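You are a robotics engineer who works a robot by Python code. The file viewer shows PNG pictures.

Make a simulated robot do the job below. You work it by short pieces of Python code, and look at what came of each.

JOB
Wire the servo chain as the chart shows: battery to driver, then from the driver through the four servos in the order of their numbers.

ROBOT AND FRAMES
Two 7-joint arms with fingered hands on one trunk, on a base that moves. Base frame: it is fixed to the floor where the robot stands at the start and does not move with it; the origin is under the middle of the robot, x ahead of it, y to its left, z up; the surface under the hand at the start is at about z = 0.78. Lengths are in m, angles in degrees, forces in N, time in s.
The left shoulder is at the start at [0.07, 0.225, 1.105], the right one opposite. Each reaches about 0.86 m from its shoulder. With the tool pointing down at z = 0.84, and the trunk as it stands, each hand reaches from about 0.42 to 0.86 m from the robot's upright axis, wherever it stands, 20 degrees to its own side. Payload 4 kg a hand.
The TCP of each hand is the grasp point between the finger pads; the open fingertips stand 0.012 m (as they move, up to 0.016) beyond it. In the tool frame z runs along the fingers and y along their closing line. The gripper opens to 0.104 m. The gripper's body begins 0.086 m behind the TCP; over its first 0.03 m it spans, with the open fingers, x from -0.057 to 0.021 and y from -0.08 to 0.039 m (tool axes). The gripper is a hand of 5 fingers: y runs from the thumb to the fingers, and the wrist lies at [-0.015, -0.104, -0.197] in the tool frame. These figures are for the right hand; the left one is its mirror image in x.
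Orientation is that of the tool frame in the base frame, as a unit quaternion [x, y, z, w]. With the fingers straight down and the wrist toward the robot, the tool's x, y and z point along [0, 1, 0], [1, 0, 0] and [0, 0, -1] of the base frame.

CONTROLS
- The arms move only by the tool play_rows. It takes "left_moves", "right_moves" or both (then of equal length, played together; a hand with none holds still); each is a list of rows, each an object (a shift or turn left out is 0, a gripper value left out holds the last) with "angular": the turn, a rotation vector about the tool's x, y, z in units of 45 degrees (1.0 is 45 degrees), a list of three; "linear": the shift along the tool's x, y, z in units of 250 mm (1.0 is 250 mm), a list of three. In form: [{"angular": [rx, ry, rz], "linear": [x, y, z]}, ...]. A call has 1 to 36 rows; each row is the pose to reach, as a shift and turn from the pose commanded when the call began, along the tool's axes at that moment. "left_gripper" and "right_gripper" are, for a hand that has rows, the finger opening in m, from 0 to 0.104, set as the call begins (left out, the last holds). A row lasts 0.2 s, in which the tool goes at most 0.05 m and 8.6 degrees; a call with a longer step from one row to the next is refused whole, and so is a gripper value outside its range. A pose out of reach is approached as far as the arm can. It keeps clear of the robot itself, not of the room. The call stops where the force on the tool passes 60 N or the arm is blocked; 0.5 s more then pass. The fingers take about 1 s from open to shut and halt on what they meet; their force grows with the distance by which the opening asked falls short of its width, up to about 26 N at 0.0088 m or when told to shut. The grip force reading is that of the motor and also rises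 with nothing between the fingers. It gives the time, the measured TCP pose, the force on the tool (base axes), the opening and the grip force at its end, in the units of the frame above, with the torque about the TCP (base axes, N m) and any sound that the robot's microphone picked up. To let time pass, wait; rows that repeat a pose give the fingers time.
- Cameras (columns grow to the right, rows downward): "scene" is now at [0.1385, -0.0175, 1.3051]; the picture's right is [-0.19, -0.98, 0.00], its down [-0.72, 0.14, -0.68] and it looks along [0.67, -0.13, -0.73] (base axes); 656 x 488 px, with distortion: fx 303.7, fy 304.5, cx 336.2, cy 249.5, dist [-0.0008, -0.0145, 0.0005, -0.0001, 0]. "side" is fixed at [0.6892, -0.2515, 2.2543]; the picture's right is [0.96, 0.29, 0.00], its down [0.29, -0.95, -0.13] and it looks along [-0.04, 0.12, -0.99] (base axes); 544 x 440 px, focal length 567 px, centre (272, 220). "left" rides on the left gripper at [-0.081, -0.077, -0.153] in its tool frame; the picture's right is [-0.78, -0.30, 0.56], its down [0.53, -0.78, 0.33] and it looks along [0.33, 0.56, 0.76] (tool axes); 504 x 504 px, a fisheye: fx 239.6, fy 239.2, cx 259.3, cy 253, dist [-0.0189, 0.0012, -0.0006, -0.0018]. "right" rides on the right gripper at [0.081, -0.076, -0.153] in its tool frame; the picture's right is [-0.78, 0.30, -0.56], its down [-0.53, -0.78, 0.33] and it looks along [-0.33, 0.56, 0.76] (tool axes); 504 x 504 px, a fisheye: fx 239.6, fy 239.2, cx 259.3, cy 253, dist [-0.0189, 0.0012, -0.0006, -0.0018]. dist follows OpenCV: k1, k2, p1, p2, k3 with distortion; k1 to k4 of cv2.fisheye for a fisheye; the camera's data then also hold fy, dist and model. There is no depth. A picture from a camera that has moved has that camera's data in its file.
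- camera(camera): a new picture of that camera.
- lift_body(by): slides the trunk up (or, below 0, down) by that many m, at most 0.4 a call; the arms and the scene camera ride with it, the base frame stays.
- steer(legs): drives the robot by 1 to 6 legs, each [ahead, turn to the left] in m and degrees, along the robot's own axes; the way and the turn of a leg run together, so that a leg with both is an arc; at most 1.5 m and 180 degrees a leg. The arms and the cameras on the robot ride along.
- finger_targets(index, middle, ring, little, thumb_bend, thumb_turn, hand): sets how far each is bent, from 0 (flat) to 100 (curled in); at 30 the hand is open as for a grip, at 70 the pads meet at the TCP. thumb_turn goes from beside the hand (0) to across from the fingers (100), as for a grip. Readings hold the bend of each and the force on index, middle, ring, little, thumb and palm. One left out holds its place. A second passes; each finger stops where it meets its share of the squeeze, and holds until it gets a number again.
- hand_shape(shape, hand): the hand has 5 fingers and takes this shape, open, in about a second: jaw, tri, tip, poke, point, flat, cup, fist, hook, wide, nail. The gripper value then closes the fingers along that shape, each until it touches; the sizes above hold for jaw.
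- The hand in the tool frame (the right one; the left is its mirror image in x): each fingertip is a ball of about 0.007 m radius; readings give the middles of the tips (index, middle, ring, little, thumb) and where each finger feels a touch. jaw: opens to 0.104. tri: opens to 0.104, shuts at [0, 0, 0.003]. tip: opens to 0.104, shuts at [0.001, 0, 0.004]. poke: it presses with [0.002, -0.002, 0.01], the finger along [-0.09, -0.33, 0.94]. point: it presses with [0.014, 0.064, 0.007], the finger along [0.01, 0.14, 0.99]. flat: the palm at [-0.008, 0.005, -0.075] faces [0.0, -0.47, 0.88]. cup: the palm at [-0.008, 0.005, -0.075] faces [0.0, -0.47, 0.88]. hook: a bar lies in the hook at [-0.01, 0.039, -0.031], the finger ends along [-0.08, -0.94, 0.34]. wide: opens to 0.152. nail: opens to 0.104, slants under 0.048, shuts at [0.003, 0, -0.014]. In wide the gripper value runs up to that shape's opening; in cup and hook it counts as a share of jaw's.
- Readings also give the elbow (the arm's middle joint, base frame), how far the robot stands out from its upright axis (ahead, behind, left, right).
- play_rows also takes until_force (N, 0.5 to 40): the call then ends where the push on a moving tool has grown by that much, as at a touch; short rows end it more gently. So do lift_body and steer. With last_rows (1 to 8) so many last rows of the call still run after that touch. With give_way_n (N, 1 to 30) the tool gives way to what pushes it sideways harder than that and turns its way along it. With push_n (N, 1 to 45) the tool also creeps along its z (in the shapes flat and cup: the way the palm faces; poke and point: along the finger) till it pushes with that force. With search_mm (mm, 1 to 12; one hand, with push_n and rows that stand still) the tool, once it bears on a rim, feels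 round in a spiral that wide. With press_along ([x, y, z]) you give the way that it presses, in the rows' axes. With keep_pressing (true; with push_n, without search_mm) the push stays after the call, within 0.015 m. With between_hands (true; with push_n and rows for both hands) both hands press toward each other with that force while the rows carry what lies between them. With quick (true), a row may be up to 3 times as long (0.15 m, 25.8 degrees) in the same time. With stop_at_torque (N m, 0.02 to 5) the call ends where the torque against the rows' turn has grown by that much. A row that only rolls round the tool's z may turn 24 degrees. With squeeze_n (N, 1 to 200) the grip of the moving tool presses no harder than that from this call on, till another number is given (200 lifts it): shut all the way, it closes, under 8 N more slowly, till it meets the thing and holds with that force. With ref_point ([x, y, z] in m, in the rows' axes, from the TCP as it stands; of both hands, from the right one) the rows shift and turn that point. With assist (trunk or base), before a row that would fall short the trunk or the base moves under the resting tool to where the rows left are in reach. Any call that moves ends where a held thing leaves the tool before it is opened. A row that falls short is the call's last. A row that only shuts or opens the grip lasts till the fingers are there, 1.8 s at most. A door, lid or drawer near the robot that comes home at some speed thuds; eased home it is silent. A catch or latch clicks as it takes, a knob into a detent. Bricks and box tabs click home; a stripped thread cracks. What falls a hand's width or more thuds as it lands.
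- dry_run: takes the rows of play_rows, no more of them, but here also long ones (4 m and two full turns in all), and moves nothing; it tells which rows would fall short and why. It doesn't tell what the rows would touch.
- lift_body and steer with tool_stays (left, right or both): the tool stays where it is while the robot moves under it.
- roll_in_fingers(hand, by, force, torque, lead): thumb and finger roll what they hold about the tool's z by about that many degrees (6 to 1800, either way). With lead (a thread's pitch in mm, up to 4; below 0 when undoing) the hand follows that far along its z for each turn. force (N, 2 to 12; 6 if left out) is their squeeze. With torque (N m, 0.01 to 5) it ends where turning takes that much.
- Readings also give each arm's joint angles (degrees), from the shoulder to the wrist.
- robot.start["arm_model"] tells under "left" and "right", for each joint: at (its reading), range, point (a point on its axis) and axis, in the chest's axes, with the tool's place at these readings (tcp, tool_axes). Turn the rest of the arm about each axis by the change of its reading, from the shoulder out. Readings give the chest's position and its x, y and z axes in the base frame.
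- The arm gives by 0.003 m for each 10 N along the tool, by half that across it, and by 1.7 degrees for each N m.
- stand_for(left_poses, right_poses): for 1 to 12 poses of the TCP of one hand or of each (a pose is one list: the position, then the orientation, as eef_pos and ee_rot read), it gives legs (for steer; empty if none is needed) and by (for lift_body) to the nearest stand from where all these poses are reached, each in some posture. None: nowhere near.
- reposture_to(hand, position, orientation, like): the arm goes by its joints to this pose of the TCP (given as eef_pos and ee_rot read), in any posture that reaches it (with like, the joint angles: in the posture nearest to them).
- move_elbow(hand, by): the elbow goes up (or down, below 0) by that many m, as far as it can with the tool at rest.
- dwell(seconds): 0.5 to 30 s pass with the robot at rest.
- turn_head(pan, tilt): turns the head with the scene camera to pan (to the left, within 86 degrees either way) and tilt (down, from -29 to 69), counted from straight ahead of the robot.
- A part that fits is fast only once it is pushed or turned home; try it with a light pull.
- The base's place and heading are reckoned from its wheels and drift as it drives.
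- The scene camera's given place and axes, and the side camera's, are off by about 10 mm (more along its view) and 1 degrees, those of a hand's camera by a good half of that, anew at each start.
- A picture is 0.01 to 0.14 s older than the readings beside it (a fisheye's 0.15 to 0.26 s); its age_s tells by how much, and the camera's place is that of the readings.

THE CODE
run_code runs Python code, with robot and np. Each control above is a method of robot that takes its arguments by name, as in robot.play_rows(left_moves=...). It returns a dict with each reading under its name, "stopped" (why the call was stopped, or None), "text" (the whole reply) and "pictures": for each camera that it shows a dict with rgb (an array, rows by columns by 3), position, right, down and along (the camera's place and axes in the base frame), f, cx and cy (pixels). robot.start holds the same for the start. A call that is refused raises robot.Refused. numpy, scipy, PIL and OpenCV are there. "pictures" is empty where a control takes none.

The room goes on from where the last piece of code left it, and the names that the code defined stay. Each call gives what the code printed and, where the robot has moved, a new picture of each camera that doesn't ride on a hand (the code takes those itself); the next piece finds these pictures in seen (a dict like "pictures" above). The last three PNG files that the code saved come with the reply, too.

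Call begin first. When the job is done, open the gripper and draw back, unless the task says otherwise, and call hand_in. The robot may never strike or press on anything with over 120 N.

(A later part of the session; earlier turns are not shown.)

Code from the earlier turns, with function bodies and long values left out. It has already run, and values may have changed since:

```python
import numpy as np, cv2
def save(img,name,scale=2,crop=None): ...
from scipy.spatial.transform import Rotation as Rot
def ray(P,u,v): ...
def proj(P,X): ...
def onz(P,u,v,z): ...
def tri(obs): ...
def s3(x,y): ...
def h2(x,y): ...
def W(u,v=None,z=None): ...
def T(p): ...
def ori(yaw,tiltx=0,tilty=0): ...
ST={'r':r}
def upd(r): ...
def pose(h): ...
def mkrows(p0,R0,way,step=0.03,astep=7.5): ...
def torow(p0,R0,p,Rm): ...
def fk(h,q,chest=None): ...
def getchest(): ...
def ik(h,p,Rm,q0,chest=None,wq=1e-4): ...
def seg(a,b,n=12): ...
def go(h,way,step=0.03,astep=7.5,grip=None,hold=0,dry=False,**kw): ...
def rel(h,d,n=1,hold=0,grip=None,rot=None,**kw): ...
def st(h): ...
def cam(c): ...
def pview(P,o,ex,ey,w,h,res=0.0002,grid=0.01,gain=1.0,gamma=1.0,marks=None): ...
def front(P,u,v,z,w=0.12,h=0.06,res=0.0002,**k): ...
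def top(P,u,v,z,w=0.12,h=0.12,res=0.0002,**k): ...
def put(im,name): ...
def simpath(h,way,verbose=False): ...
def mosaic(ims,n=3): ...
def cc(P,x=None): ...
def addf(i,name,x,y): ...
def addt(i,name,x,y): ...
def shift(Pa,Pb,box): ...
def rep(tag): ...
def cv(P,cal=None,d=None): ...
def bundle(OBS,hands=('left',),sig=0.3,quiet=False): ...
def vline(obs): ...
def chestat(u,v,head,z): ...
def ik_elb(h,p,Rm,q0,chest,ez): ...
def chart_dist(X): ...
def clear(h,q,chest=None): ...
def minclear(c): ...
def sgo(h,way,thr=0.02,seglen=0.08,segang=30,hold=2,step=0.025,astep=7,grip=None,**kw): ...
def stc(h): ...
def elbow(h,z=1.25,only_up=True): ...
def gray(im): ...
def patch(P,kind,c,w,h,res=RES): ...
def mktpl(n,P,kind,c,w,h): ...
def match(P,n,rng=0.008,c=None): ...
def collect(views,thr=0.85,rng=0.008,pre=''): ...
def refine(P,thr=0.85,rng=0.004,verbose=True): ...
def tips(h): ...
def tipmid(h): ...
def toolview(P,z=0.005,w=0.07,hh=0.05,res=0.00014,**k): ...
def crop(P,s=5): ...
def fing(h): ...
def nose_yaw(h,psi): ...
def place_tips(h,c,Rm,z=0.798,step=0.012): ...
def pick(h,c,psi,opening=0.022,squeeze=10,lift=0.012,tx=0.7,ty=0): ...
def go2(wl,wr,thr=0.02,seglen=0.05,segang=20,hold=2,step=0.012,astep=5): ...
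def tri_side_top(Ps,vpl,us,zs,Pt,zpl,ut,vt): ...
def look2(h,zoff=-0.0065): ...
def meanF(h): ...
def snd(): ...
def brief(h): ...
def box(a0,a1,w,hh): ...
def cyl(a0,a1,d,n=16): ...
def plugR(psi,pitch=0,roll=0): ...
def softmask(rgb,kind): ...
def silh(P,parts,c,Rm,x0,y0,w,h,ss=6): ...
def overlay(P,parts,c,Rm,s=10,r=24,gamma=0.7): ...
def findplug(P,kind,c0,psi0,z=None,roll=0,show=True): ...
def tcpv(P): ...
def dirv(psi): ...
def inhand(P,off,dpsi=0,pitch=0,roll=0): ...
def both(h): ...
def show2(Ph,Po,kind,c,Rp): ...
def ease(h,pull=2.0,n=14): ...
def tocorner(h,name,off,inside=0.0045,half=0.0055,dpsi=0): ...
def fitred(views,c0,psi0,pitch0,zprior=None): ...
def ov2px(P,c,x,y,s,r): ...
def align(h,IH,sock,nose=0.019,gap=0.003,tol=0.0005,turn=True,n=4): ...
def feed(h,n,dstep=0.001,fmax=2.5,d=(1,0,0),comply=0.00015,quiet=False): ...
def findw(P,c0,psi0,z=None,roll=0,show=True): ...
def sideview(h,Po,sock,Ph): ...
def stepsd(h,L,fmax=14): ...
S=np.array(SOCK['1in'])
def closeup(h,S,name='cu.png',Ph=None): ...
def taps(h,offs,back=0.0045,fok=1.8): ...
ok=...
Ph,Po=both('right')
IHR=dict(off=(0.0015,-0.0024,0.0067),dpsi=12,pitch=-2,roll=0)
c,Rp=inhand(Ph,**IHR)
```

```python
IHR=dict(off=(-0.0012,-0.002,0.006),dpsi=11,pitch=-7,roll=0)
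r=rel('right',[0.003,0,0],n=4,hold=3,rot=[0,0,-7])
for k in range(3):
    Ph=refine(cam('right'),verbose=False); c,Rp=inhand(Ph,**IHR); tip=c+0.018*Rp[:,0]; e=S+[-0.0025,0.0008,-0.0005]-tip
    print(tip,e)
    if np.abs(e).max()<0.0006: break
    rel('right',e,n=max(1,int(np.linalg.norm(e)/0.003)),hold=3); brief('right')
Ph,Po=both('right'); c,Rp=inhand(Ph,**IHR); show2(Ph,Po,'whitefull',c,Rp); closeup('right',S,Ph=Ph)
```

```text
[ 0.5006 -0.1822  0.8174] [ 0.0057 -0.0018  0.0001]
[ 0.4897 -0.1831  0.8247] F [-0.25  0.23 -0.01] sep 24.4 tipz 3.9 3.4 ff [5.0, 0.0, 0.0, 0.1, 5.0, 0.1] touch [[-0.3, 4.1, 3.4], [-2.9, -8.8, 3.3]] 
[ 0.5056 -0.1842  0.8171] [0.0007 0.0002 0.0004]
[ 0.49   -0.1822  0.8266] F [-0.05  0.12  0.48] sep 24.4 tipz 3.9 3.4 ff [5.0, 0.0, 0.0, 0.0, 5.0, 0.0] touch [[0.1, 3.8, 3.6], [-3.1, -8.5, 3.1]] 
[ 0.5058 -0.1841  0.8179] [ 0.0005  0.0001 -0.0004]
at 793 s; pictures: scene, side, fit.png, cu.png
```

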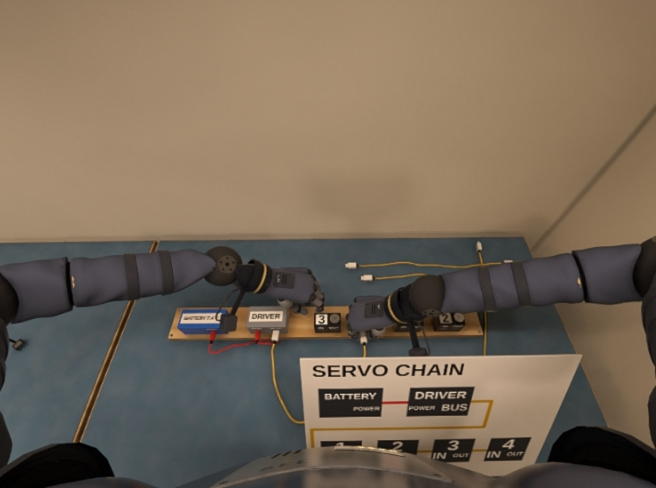

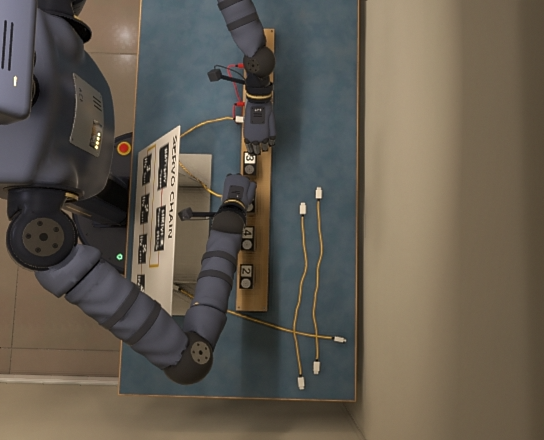

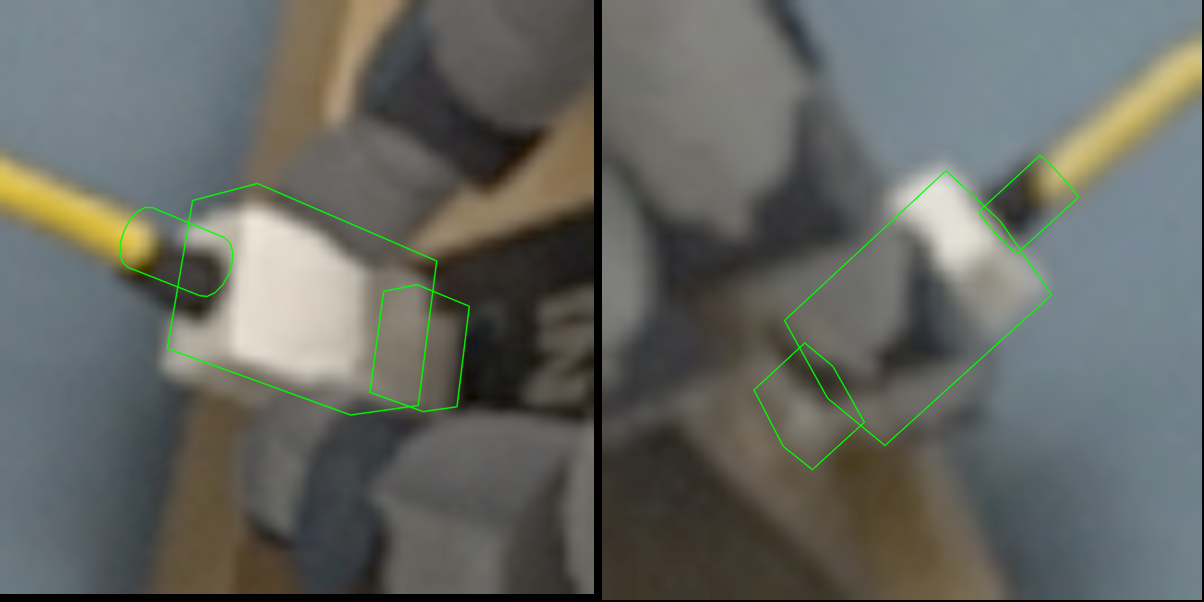

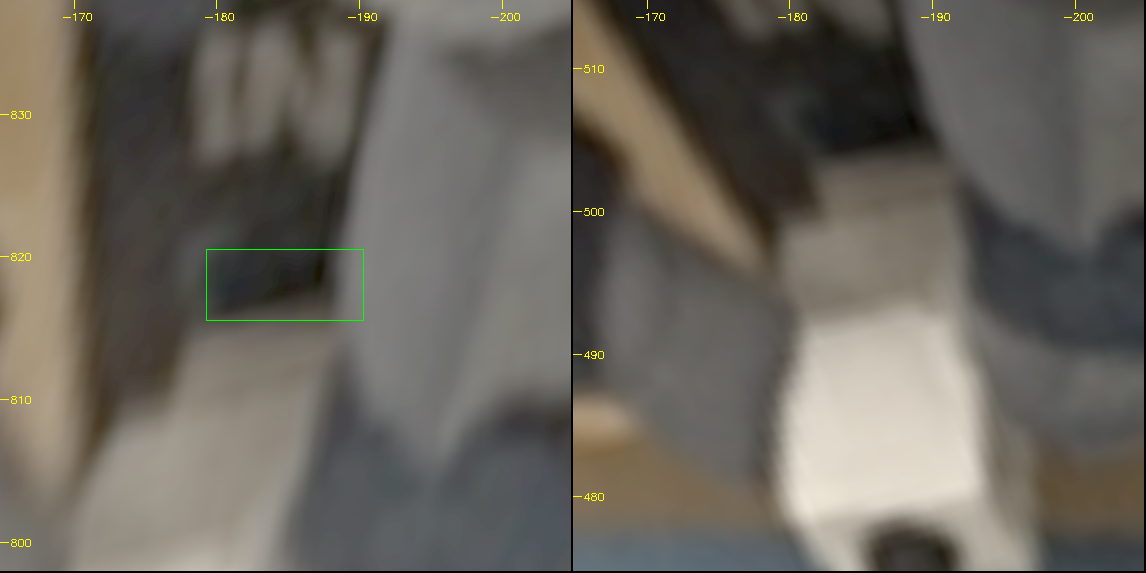

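```python
sn=stepsd('right',[(0.5,1.6,0)]+[(0.7,0,0)]*10,fmax=1.5)
Ph=closeup('right',S); brief('right')
```

```text
(0.5, 1.6, 0) [ 0.4897 -0.1822  0.8264] [ 0.25 -0.33 -0.24] [5.1, 0.1, 0.0, 0.1, 4.9, 0.0] 
(0.7, 0, 0) [ 0.4911 -0.1812  0.8274] [ 0.34 -0.04  0.08] [5.2, 0.0, 0.0, 0.0, 5.0, 0.0] 
(0.7, 0, 0) [ 0.4912 -0.1814  0.8274] [-0.65  0.14  0.03] [5.2, 0.1, 0.0, 0.0, 4.8, 0.0] 
(0.7, 0, 0) [ 0.492  -0.1815  0.8264] [-0.79  0.33  0.69] [5.1, 0.0, 0.0, 0.1, 5.1, 0.0] 
(0.7, 0, 0) [ 0.4929 -0.1813  0.8274] [-1.84  0.22  0.8 ] [5.2, 0.0, 0.0, 0.0, 5.0, 0.0] 
[ 0.4929 -0.1813  0.8274] F [-1.84  0.22  0.8 ] sep 24.4 tipz 3.9 3.4 ff [5.2, 0.0, 0.0, 0.0, 5.0, 0.0] touch [[1.6, 3.8, 4.3], [-3.2, -9.2, 2.8]]
at 798 s; pictures: scene, side, cu.png
```

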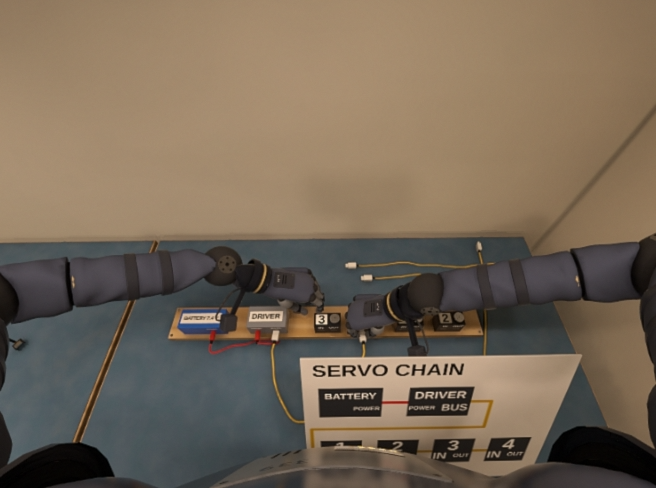

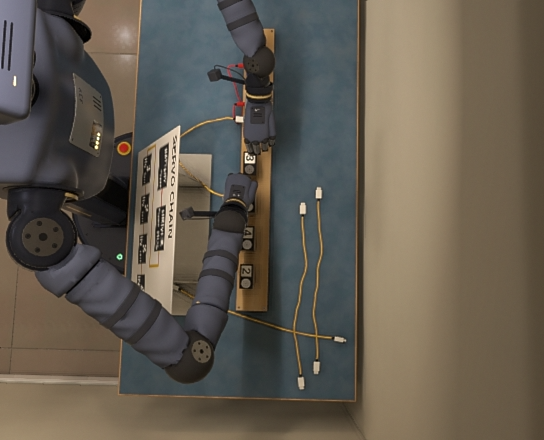

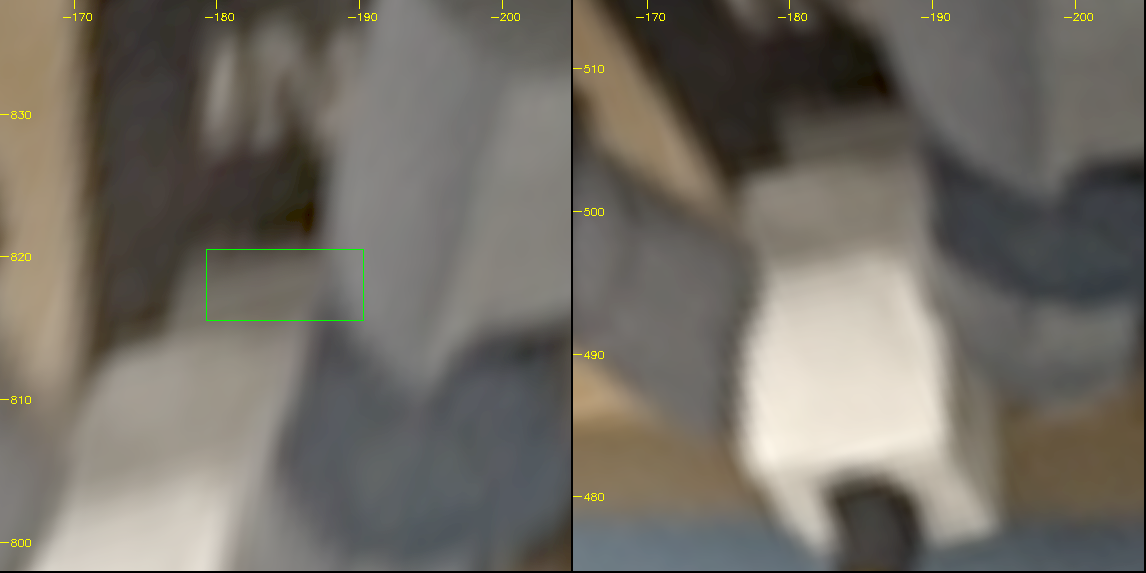

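```python
def slide(h,L,fdrop=0.8,fmax=4):
    for d in L:
        r=rel(h,np.array(d)/1000.,n=1,hold=4); F=meanF(h); s=snd()
        print(d,T(pose(h)[0]).round(4),F,s or '')
        if r['stopped'] or s or np.linalg.norm(F)>fmax or abs(F[0])<fdrop: return True
    return False
slide('right',[(0,-0.5,0)]*6)
Ph=closeup('right',S); brief('right')
```

```text
(0, -0.5, 0) [ 0.493  -0.1813  0.8274] [-1.72 -0.21  0.29] 
(0, -0.5, 0) [ 0.4927 -0.1802  0.8279] [-1.86  0.74  0.5 ] 
(0, -0.5, 0) [ 0.4927 -0.1802  0.8279] [-2.06  0.93  0.63] 
(0, -0.5, 0) [ 0.4933 -0.1825  0.8265] [-1.5   1.09  0.59] 
(0, -0.5, 0) [ 0.4936 -0.183   0.8267] [-2.02  1.08  0.7 ] 
(0, -0.5, 0) [ 0.4936 -0.183   0.8267] [-2.28  1.39  0.56] 
[ 0.4936 -0.183   0.8267] F [-2.28  1.39  0.56] sep 25.1 tipz 3.4 3.4 ff [6.3, 0.0, 0.0, 0.0, 4.7, 0.0] touch [[0.0, 4.6, 4.1], [-3.5, -9.3, 3.3]]
at 804 s; pictures: scene, side, cu.png
```

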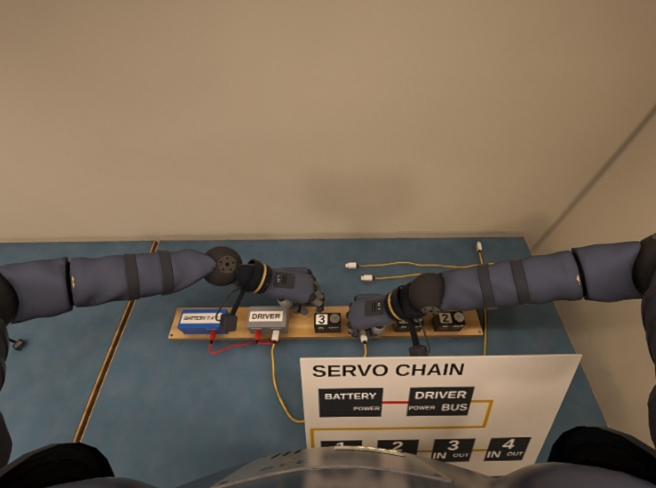

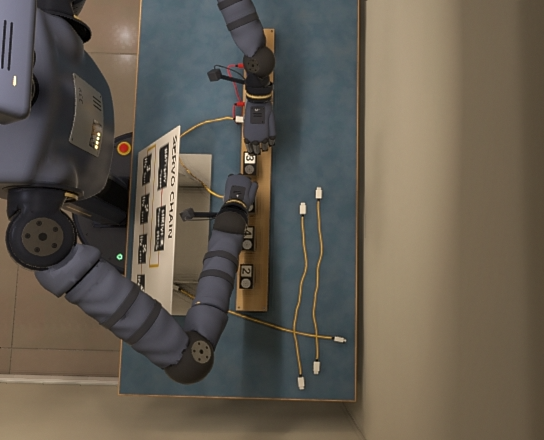

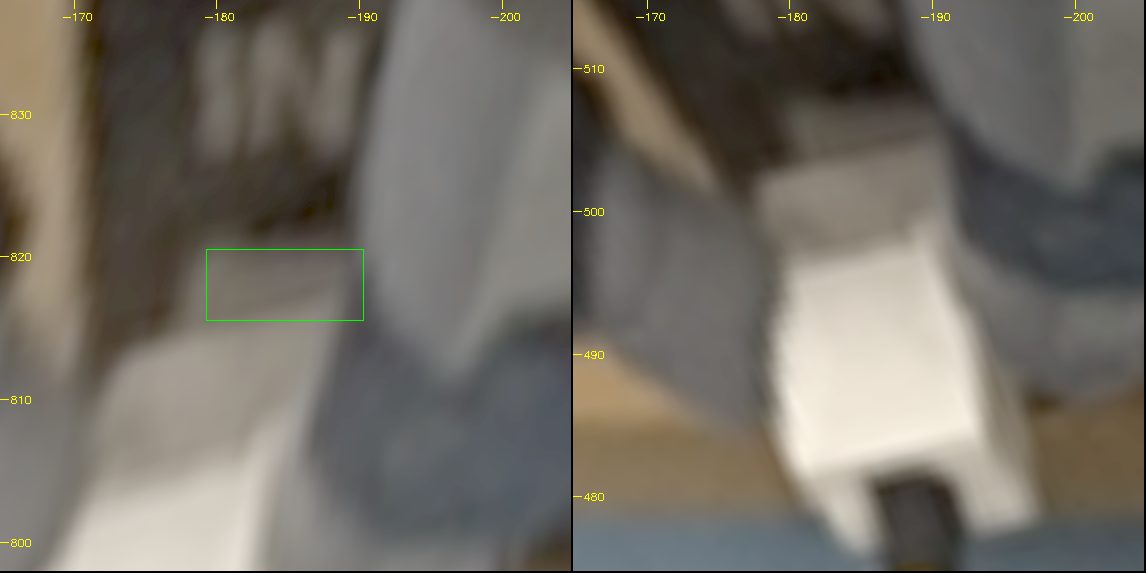

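```python
def pivot(h,pt,rot,d=(0,0,0),n=1,hold=4):
    p=T(pose(h)[0]); Rr=Rot.from_rotvec(np.radians(rot)); dd=Rr.apply(p-pt)+pt-p+np.array(d)/1000.
    r=rel(h,dd,n=n,hold=hold,rot=rot); print(rot,T(pose(h)[0]).round(4),meanF(h),snd() or ''); return r
for i in range(4):
    r=pivot('right',S,[0,0,-2.5])
    if r['stopped'] or np.linalg.norm(meanF('right'))>4: break
Ph=closeup('right',S); brief('right'); print(clear('right',ST['r']['right_joint angles']))
```

```text
[0, 0, -2.5] [ 0.4933 -0.1827  0.8269] [-1.08  1.31  0.4 ] 
[0, 0, -2.5] [ 0.4937 -0.1824  0.8269] [-1.92  1.38  0.25] 
[0, 0, -2.5] [ 0.4936 -0.1815  0.8256] [-1.27  0.84  0.58] 
[0, 0, -2.5] [ 0.4945 -0.1802  0.8269] [-1.73  1.24  0.79] 
[ 0.4945 -0.1802  0.8269] F [-1.73  1.24  0.79] sep 24.7 tipz 3.4 2.0 ff [6.1, 0.1, 0.1, 0.0, 4.7, 0.0] touch [[-0.1, 4.3, 3.4], [-3.3, -8.9, 3.4]] 
{'up': (0.078, 0.167), 'fore': (0.03, 0.177), 'wrist': (0.052, 0.274), 'cam': (0.014, 0.397)}
at 809 s; pictures: scene, side, cu.png
```

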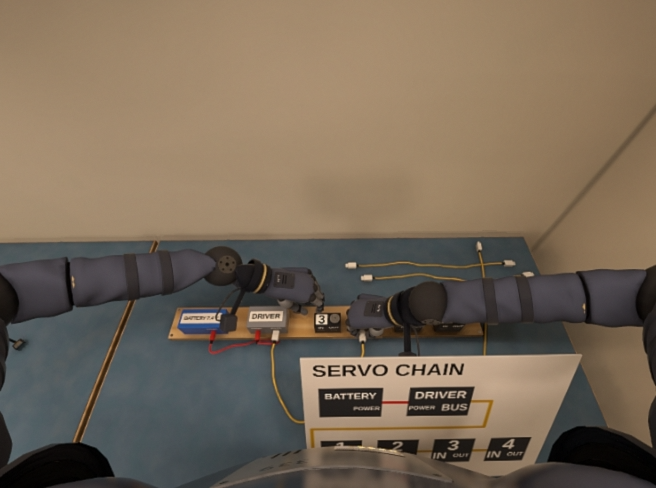

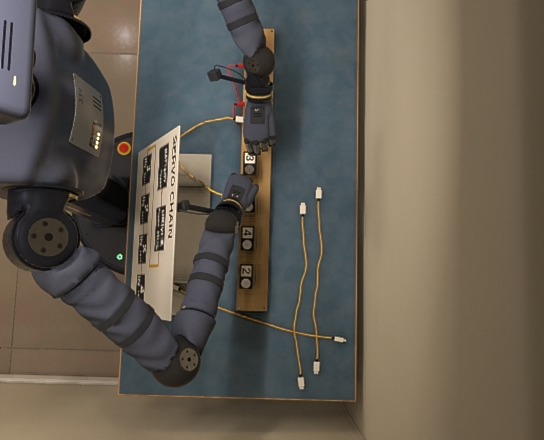

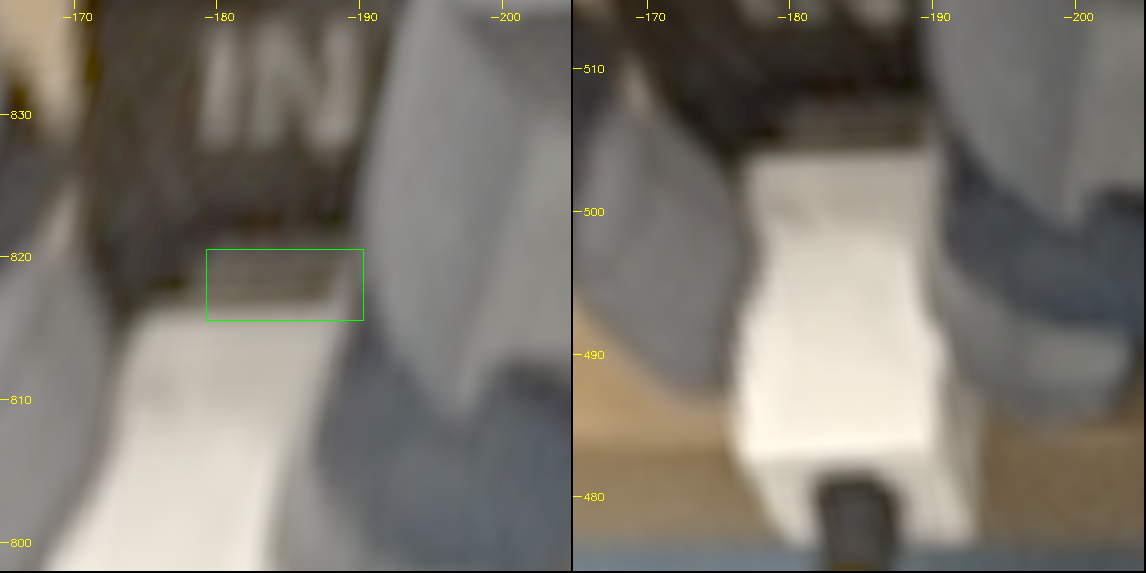

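```python
sn=stepsd('right',[(1,0,-0.4)]*4,fmax=4.5)
Ph=closeup('right',S); brief('right')
```

```text
(1, 0, -0.4) [ 0.4945 -0.1802  0.8269] [-2.29  1.87  0.38] [6.2, 0.1, 0.0, 0.1, 4.9, 0.1] 
(1, 0, -0.4) [ 0.4949 -0.1802  0.8256] [-4.06  1.44  1.01] [6.3, 0.1, 0.1, 0.1, 5.2, 0.1] 
(1, 0, -0.4) [ 0.4952 -0.1804  0.8251] [-4.33  1.74  1.37] [6.5, 0.1, 0.0, 0.0, 5.0, 0.1] 
[ 0.4952 -0.1804  0.8251] F [-4.33  1.74  1.37] sep 24.6 tipz 3.4 2.4 ff [6.5, 0.1, 0.0, 0.0, 5.0, 0.1] touch [[-0.1, 4.5, 3.7], [-2.3, -9.0, 2.9]]
at 811 s; pictures: scene, side, cu.png
```

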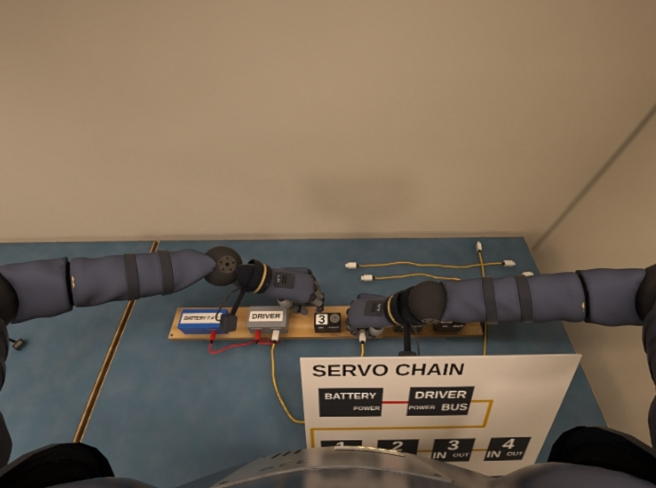

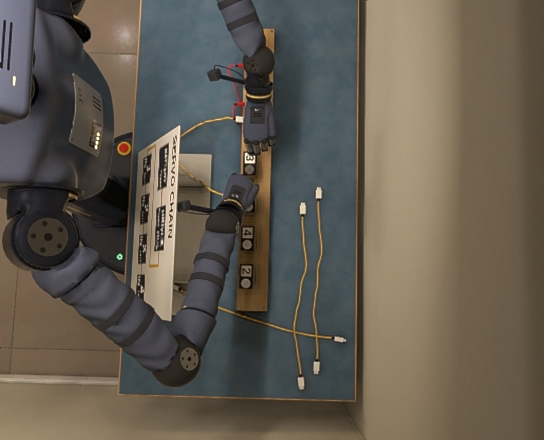

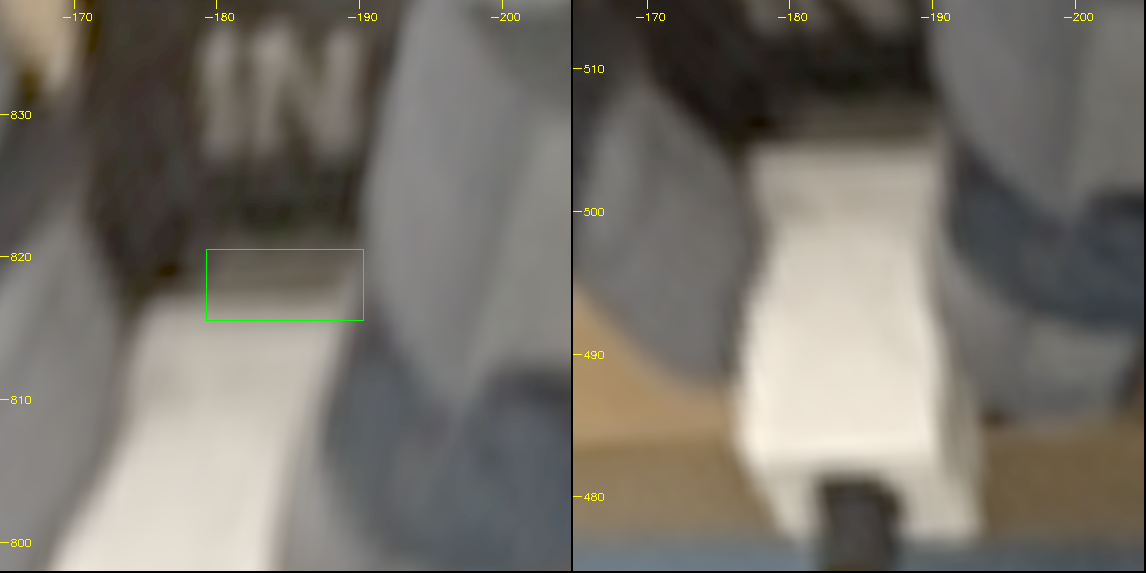

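```python
pc=np.array([0.495,-0.184,0.819])
for i in range(5):
    r=pivot('right',pc,[0,0,2.5])
    if r['stopped'] or np.linalg.norm(meanF('right'))>6: break
brief('right')
Ph=closeup('right',S,'cu0.png')
r=rel('right',[0,0,0],n=1,hold=4,grip=0.0,squeeze_n=7); brief('right')
Ph=closeup('right',S)
```

```text
[0, 0, 2.5] [ 0.4959 -0.1812  0.8237] [-4.49  1.36  1.57] 
[0, 0, 2.5] [ 0.4962 -0.1811  0.8239] [-4.24  0.62  1.67] 
[0, 0, 2.5] [ 0.4962 -0.1813  0.8237] [-4.28  1.01  1.43] 
[0, 0, 2.5] [ 0.4963 -0.1813  0.8233] [-4.38  0.51  2.08] 
[0, 0, 2.5] [ 0.4962 -0.1817  0.8235] [-3.71  0.09  1.53] 
[ 0.4962 -0.1817  0.8235] F [-3.71  0.09  1.53] sep 23.5 tipz 3.6 3.3 ff [5.5, 0.1, 0.0, 0.0, 5.4, 0.0] touch [[0.2, 5.3, 4.2], [-0.5, -8.2, 3.3]] 
[ 0.4949 -0.1817  0.8247] F [-4.22 -0.27  1.55] sep 23.9 tipz 3.6 3.5 ff [8.1, 0.0, 0.0, 0.1, 8.4, 0.0] touch [[0.9, 4.2, 4.5], [-1.4, -8.8, 3.1]]
at 818 s; pictures: scene, side, cu0.png, cu.png
```

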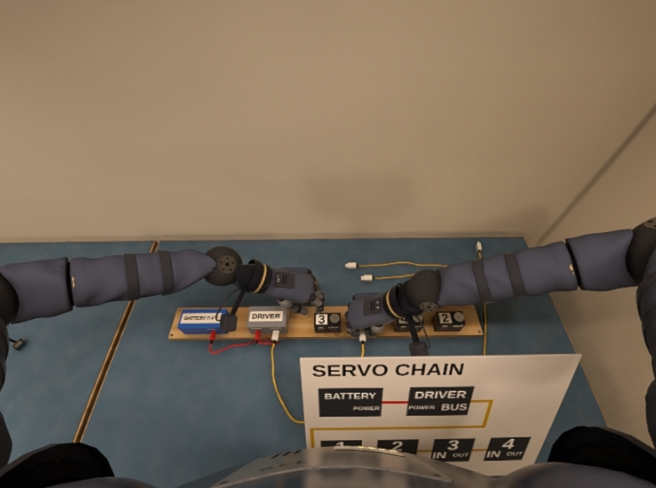

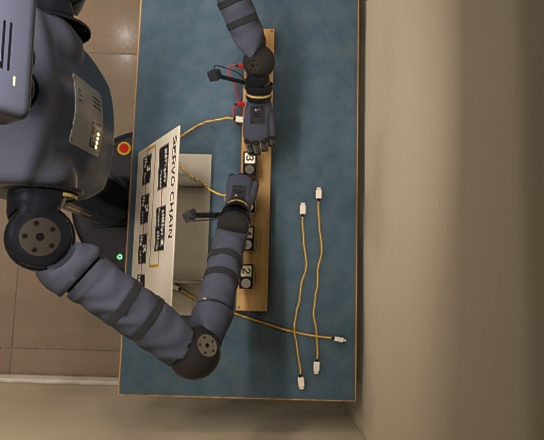

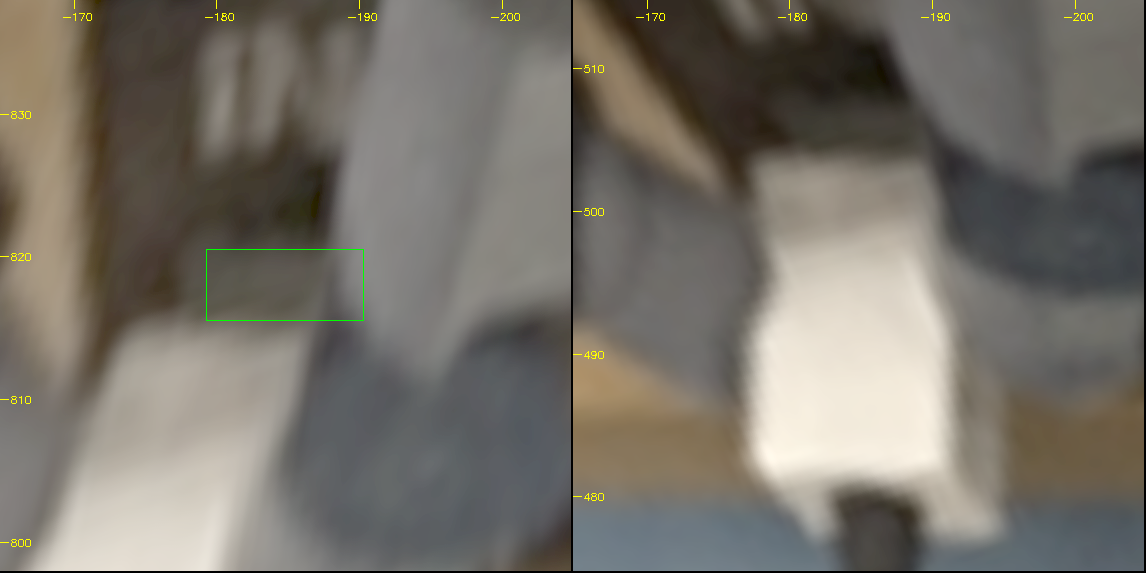

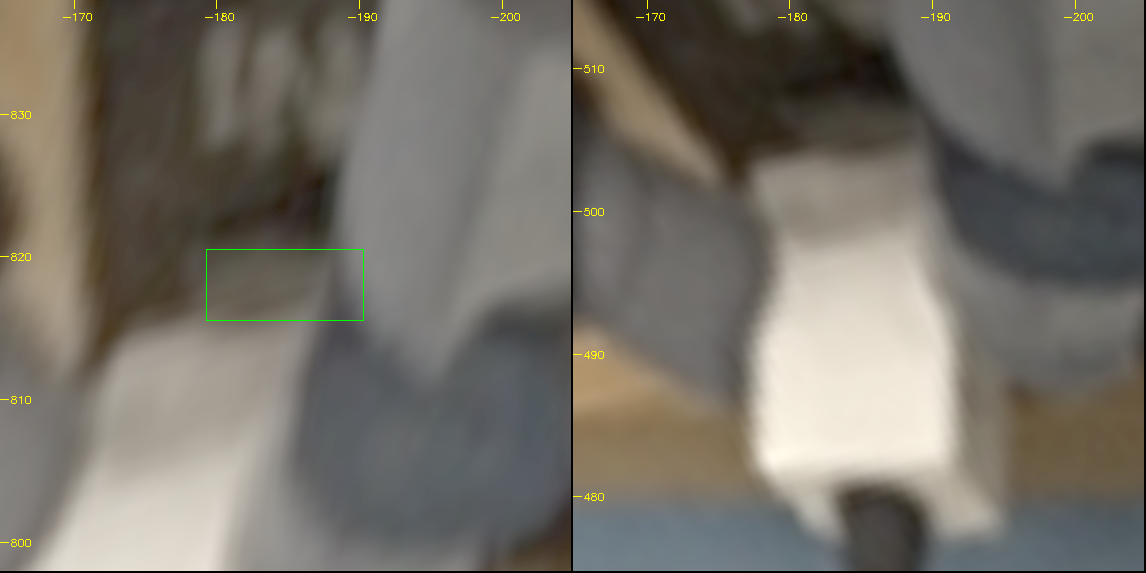

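```python
sn=stepsd('right',[(1,0,0)]*7,fmax=7.8)
Ph,Po=both('right'); closeup('right',S,Ph=Ph); brief('right'); put(sideview('right',Po,S,Ph),'sv.png')
```

```text
(1, 0, 0) [ 0.4952 -0.1819  0.8247] [-5.97  0.37  1.47] [8.3, 0.0, 0.1, 0.1, 8.2, 0.1] 
(1, 0, 0) [ 0.4954 -0.1815  0.8247] [-6.83 -0.75  1.78] [8.0, 0.0, 0.0, 0.1, 9.0, 0.0] 
(1, 0, 0) [ 0.497  -0.1818  0.8242] [-6.01 -1.06  2.16] [7.9, 0.1, 0.0, 0.1, 9.1, 0.0] 
(1, 0, 0) [ 0.4974 -0.1822  0.8242] [-6.95 -0.18  1.93] [8.4, 0.1, 0.0, 0.0, 8.7, 0.1] 
(1, 0, 0) [ 0.4972 -0.1815  0.8254] [-7.34 -0.63  1.79] [8.3, 0.0, 0.0, 0.0, 8.8, 0.0] 
(1, 0, 0) [ 0.4982 -0.181   0.8262] [-8.87 -0.49  1.5 ] [8.6, 0.0, 0.0, 0.0, 8.8, 0.0] 
[ 0.4982 -0.181   0.8262] F [-8.87 -0.49  1.5 ] sep 24.4 tipz 3.6 2.8 ff [8.6, 0.0, 0.0, 0.0, 8.8, 0.0] touch [[0.2, 4.7, 3.9], [-1.9, -9.0, 2.4]]
at 823 s; pictures: scene, side, cu.png, sv.png
```

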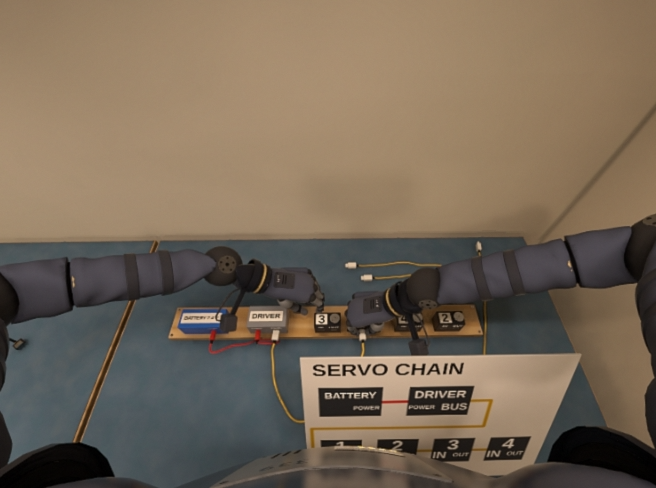

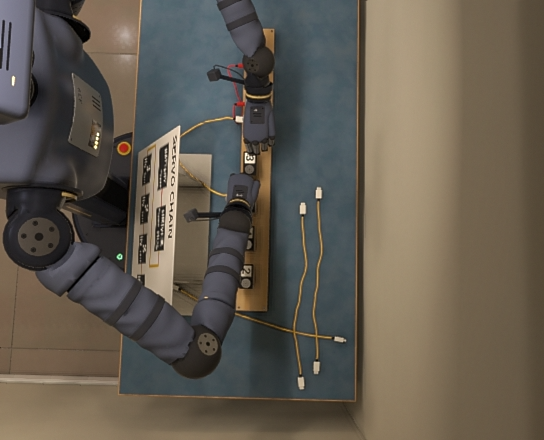

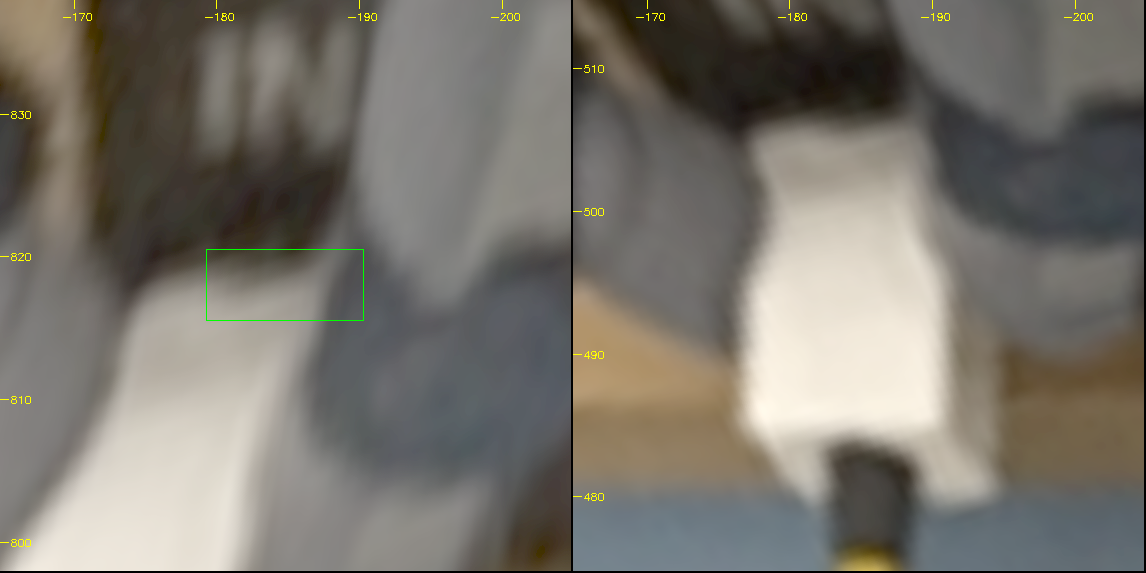

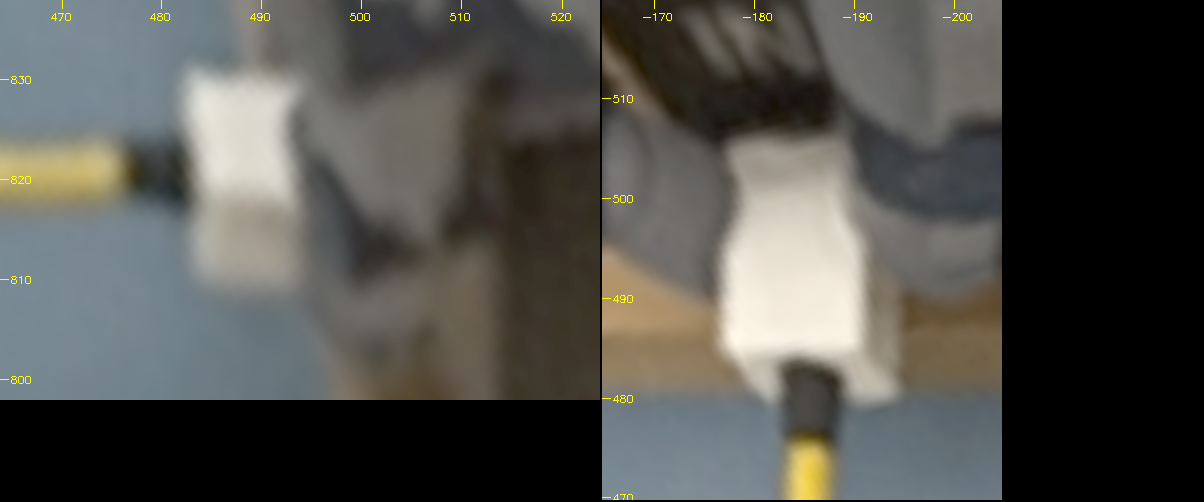

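```python
sn=stepsd('right',[(0,0,-1),(0,-1.2,0),(0.7,0,0),(0,1.2,0),(0.7,0,-0.5),(0,1.2,0),(0,-1.2,0)],fmax=10.5)
Ph,Po=both('right'); closeup('right',S,Ph=Ph); brief('right'); put(sideview('right',Po,S,Ph),'sv.png')
```

```text
(0, 0, -1) [ 0.499  -0.1802  0.8236] [-7.9   0.02  2.24] [8.6, 0.1, 0.0, 0.0, 9.0, 0.1] 
(0, -1.2, 0) [ 0.499  -0.1803  0.8236] [-7.65 -0.11  1.99] [8.5, 0.1, 0.0, 0.0, 8.8, 0.0] 
(0.7, 0, 0) [ 0.4989 -0.1794  0.825 ] [-8.72 -0.12  2.53] [8.6, 0.0, 0.1, 0.0, 8.9, 0.0] 
(0, 1.2, 0) [ 0.499  -0.1795  0.8253] [-9.12 -0.03  2.28] [8.6, 0.0, 0.0, 0.0, 8.9, 0.0] 
(0.7, 0, -0.5) [ 0.5001 -0.1809  0.8235] [-7.77 -0.71  2.84] [8.6, 0.0, 0.1, 0.0, 9.6, 0.0] ['heard: snap']
[ 0.5001 -0.1809  0.8235] F [-7.77 -0.71  2.84] sep 24.4 tipz 3.6 2.8 ff [8.6, 0.0, 0.1, 0.0, 9.6, 0.0] touch [[0.5, 4.3, 4.5], [-1.2, -10.4, 2.8]] ['heard: snap']
at 828 s; pictures: scene, side, cu.png, sv.png
```

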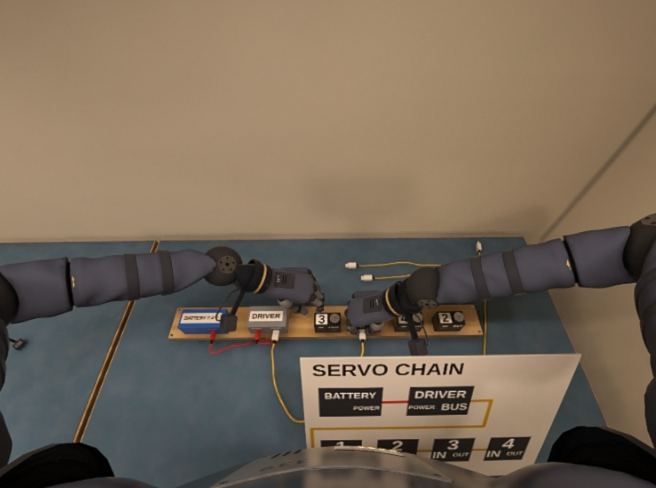

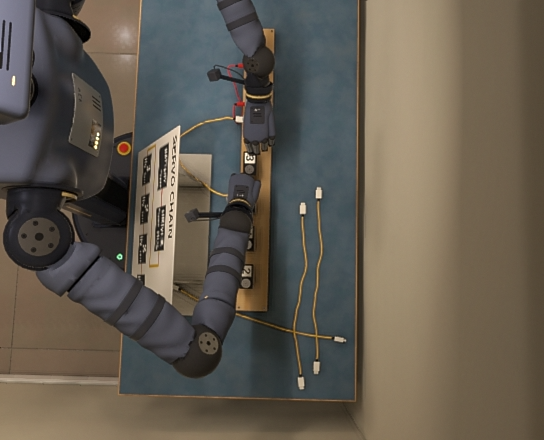

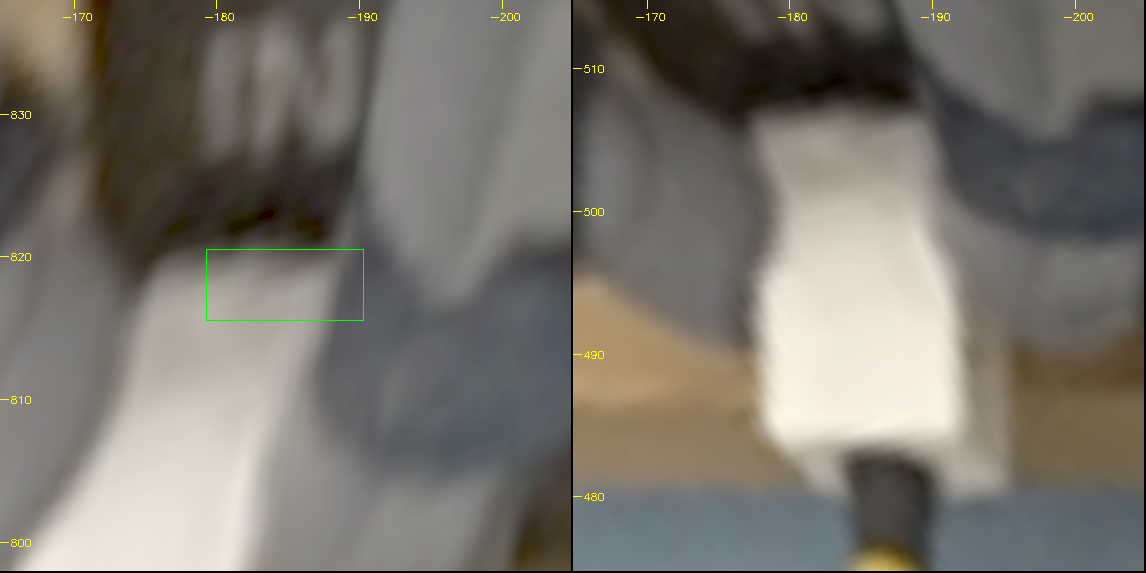

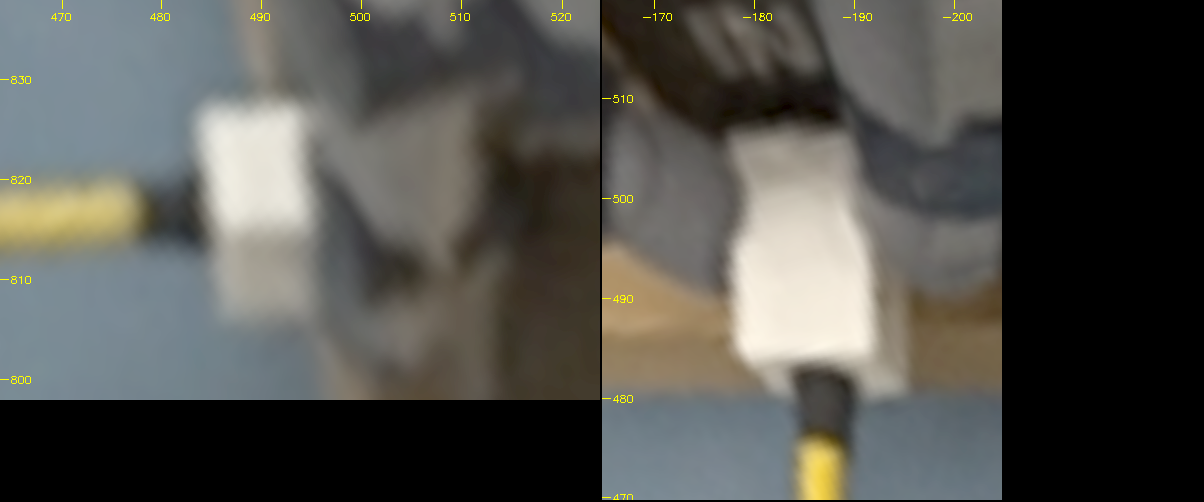

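```python
ease('right')
def release(h,w=0.016):
    upd(robot.play_rows(**{h+'_moves':[{}]*4,h+'_gripper':w})); brief(h)
    r=rel(h,[-0.001,0,0.012],n=3,hold=2,until_force=3); brief(h)
    if r['stopped']: return False
    r=rel(h,[0.002,0,0.016],n=3,hold=1,until_force=3)
    if r['stopped']: brief(h); return False
    r=rel(h,[0.025,0,0.015],n=3,hold=2); brief(h); return True
if abs(meanF('right')[0])<1.5: release('right')
Ph,Po=both('right'); closeup('right',S,Ph=Ph); put(sideview('right',Po,S,Ph),'sv.png')
```

```text
[ 0.4971 -0.1824  0.8244] F [ 2.9  -1.51 -0.09] sep 22.6 tipz 3.6 3.1 ff [6.3, 0.1, 0.0, 0.1, 9.0, 0.0] touch [[-0.1, 4.2, 4.2], [-5.7, -9.0, 2.6]] 
[ 0.498  -0.182   0.8244] F [-0.06 -2.37  0.36] sep 23.8 tipz 3.6 3.5 ff [6.6, 0.1, 0.0, 0.0, 9.8, 0.0] touch [[-1.0, 4.2, 4.2], [-5.4, -10.0, 3.1]] 
[ 0.4989 -0.1819  0.8239] F [-0.73 -0.35 -0.13] sep 32.3 tipz 3.7 2.1 ff [0.0, 0.1, 0.0, 0.0, 0.6, 0.0] touch [None, [-12.9, -19.9, 1.9]] 
[ 0.4982 -0.182   0.836 ] F [-0.02  0.03  0.  ] sep 31.8 tipz 4.2 3.0 ff [0.2, 0.1, 0.1, 0.1, 0.0, 0.0] touch [None, None] 
[ 0.5254 -0.1811  0.8684] F [-0.22  0.21 -0.09] sep 31.8 tipz 4.2 3.0 ff [0.0, 0.1, 0.0, 0.0, 0.0, 0.0] touch [None, None]
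at 839 s; pictures: scene, side, cu.png, sv.png
```

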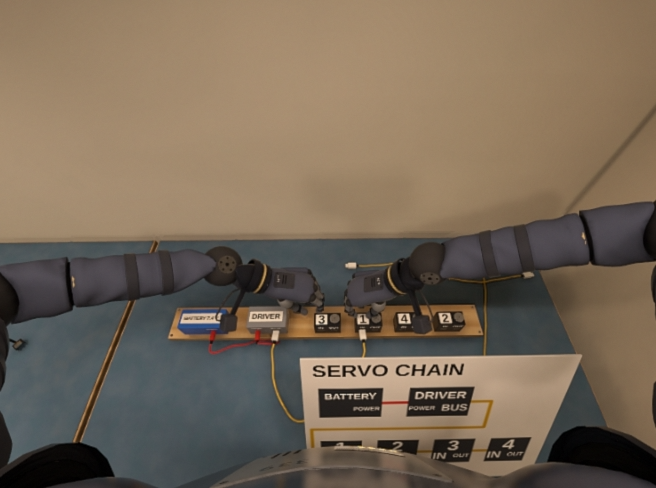

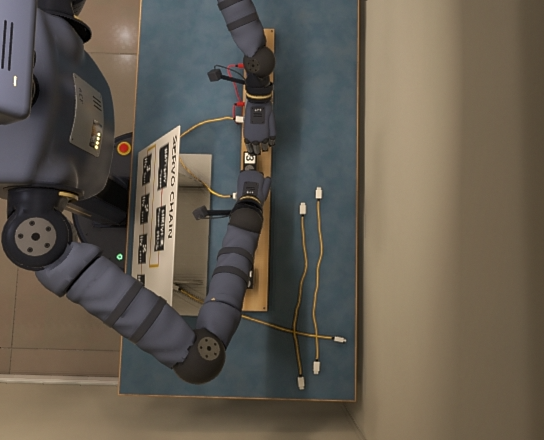

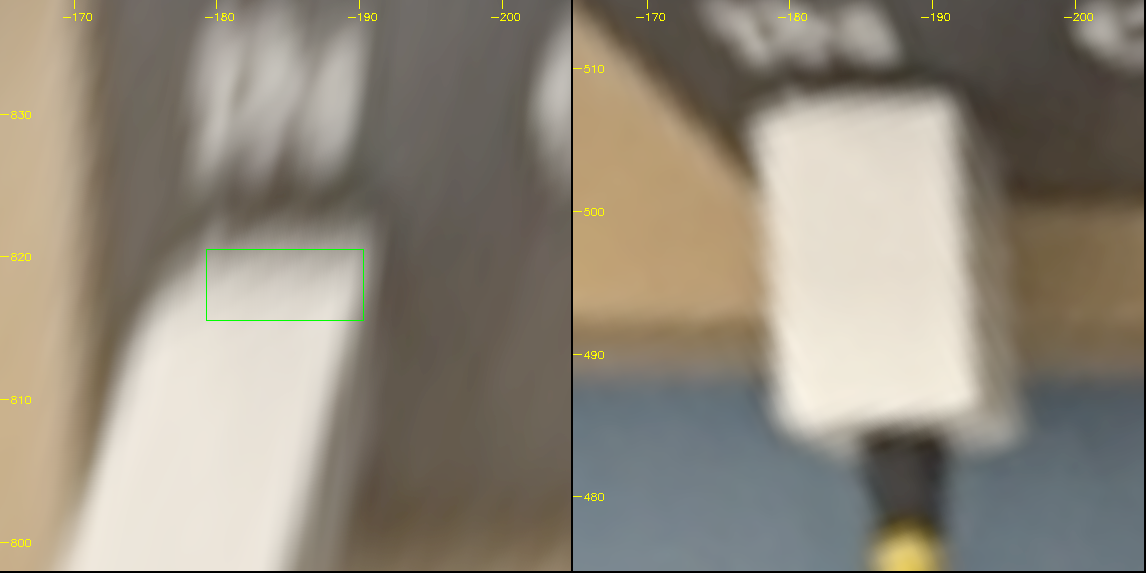

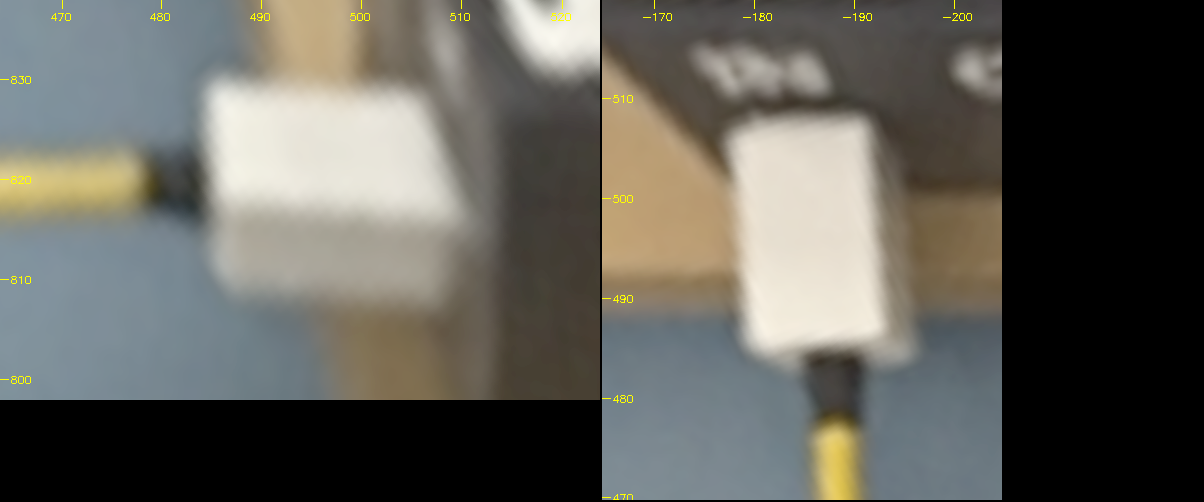

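```python
ok=go2((W(0.60,-0.04,0.93),ori(-60,0,0)),(W(0.60,-0.26,0.93),ori(60,0,0))); print(ok); st('left'); st('right')
```

```text
True
left t 842.7 uvz [ 0.601  -0.04    0.9305] yaw -59.7 zax [ 0.004 -0.003 -1.   ] F [ 0.1 -0.3  0.1] w 0.0186 gf 0.1 q [80.0, 42.0, -110.0, 108.0, 61.0, -31.0, 18.0] elb [0.444 0.318 1.25 ]
right t 842.7 uvz [ 0.5995 -0.2587  0.9288] yaw 60.0 zax [-0.001  0.003 -1.   ] F [-0.2  0.9  0.7] w 0.0141 gf 0.0 q [82.0, 53.0, -113.0, 110.0, 70.0, -27.0, 6.0] elb [ 0.419 -0.596  1.267]
at 843 s; pictures: scene, side
```

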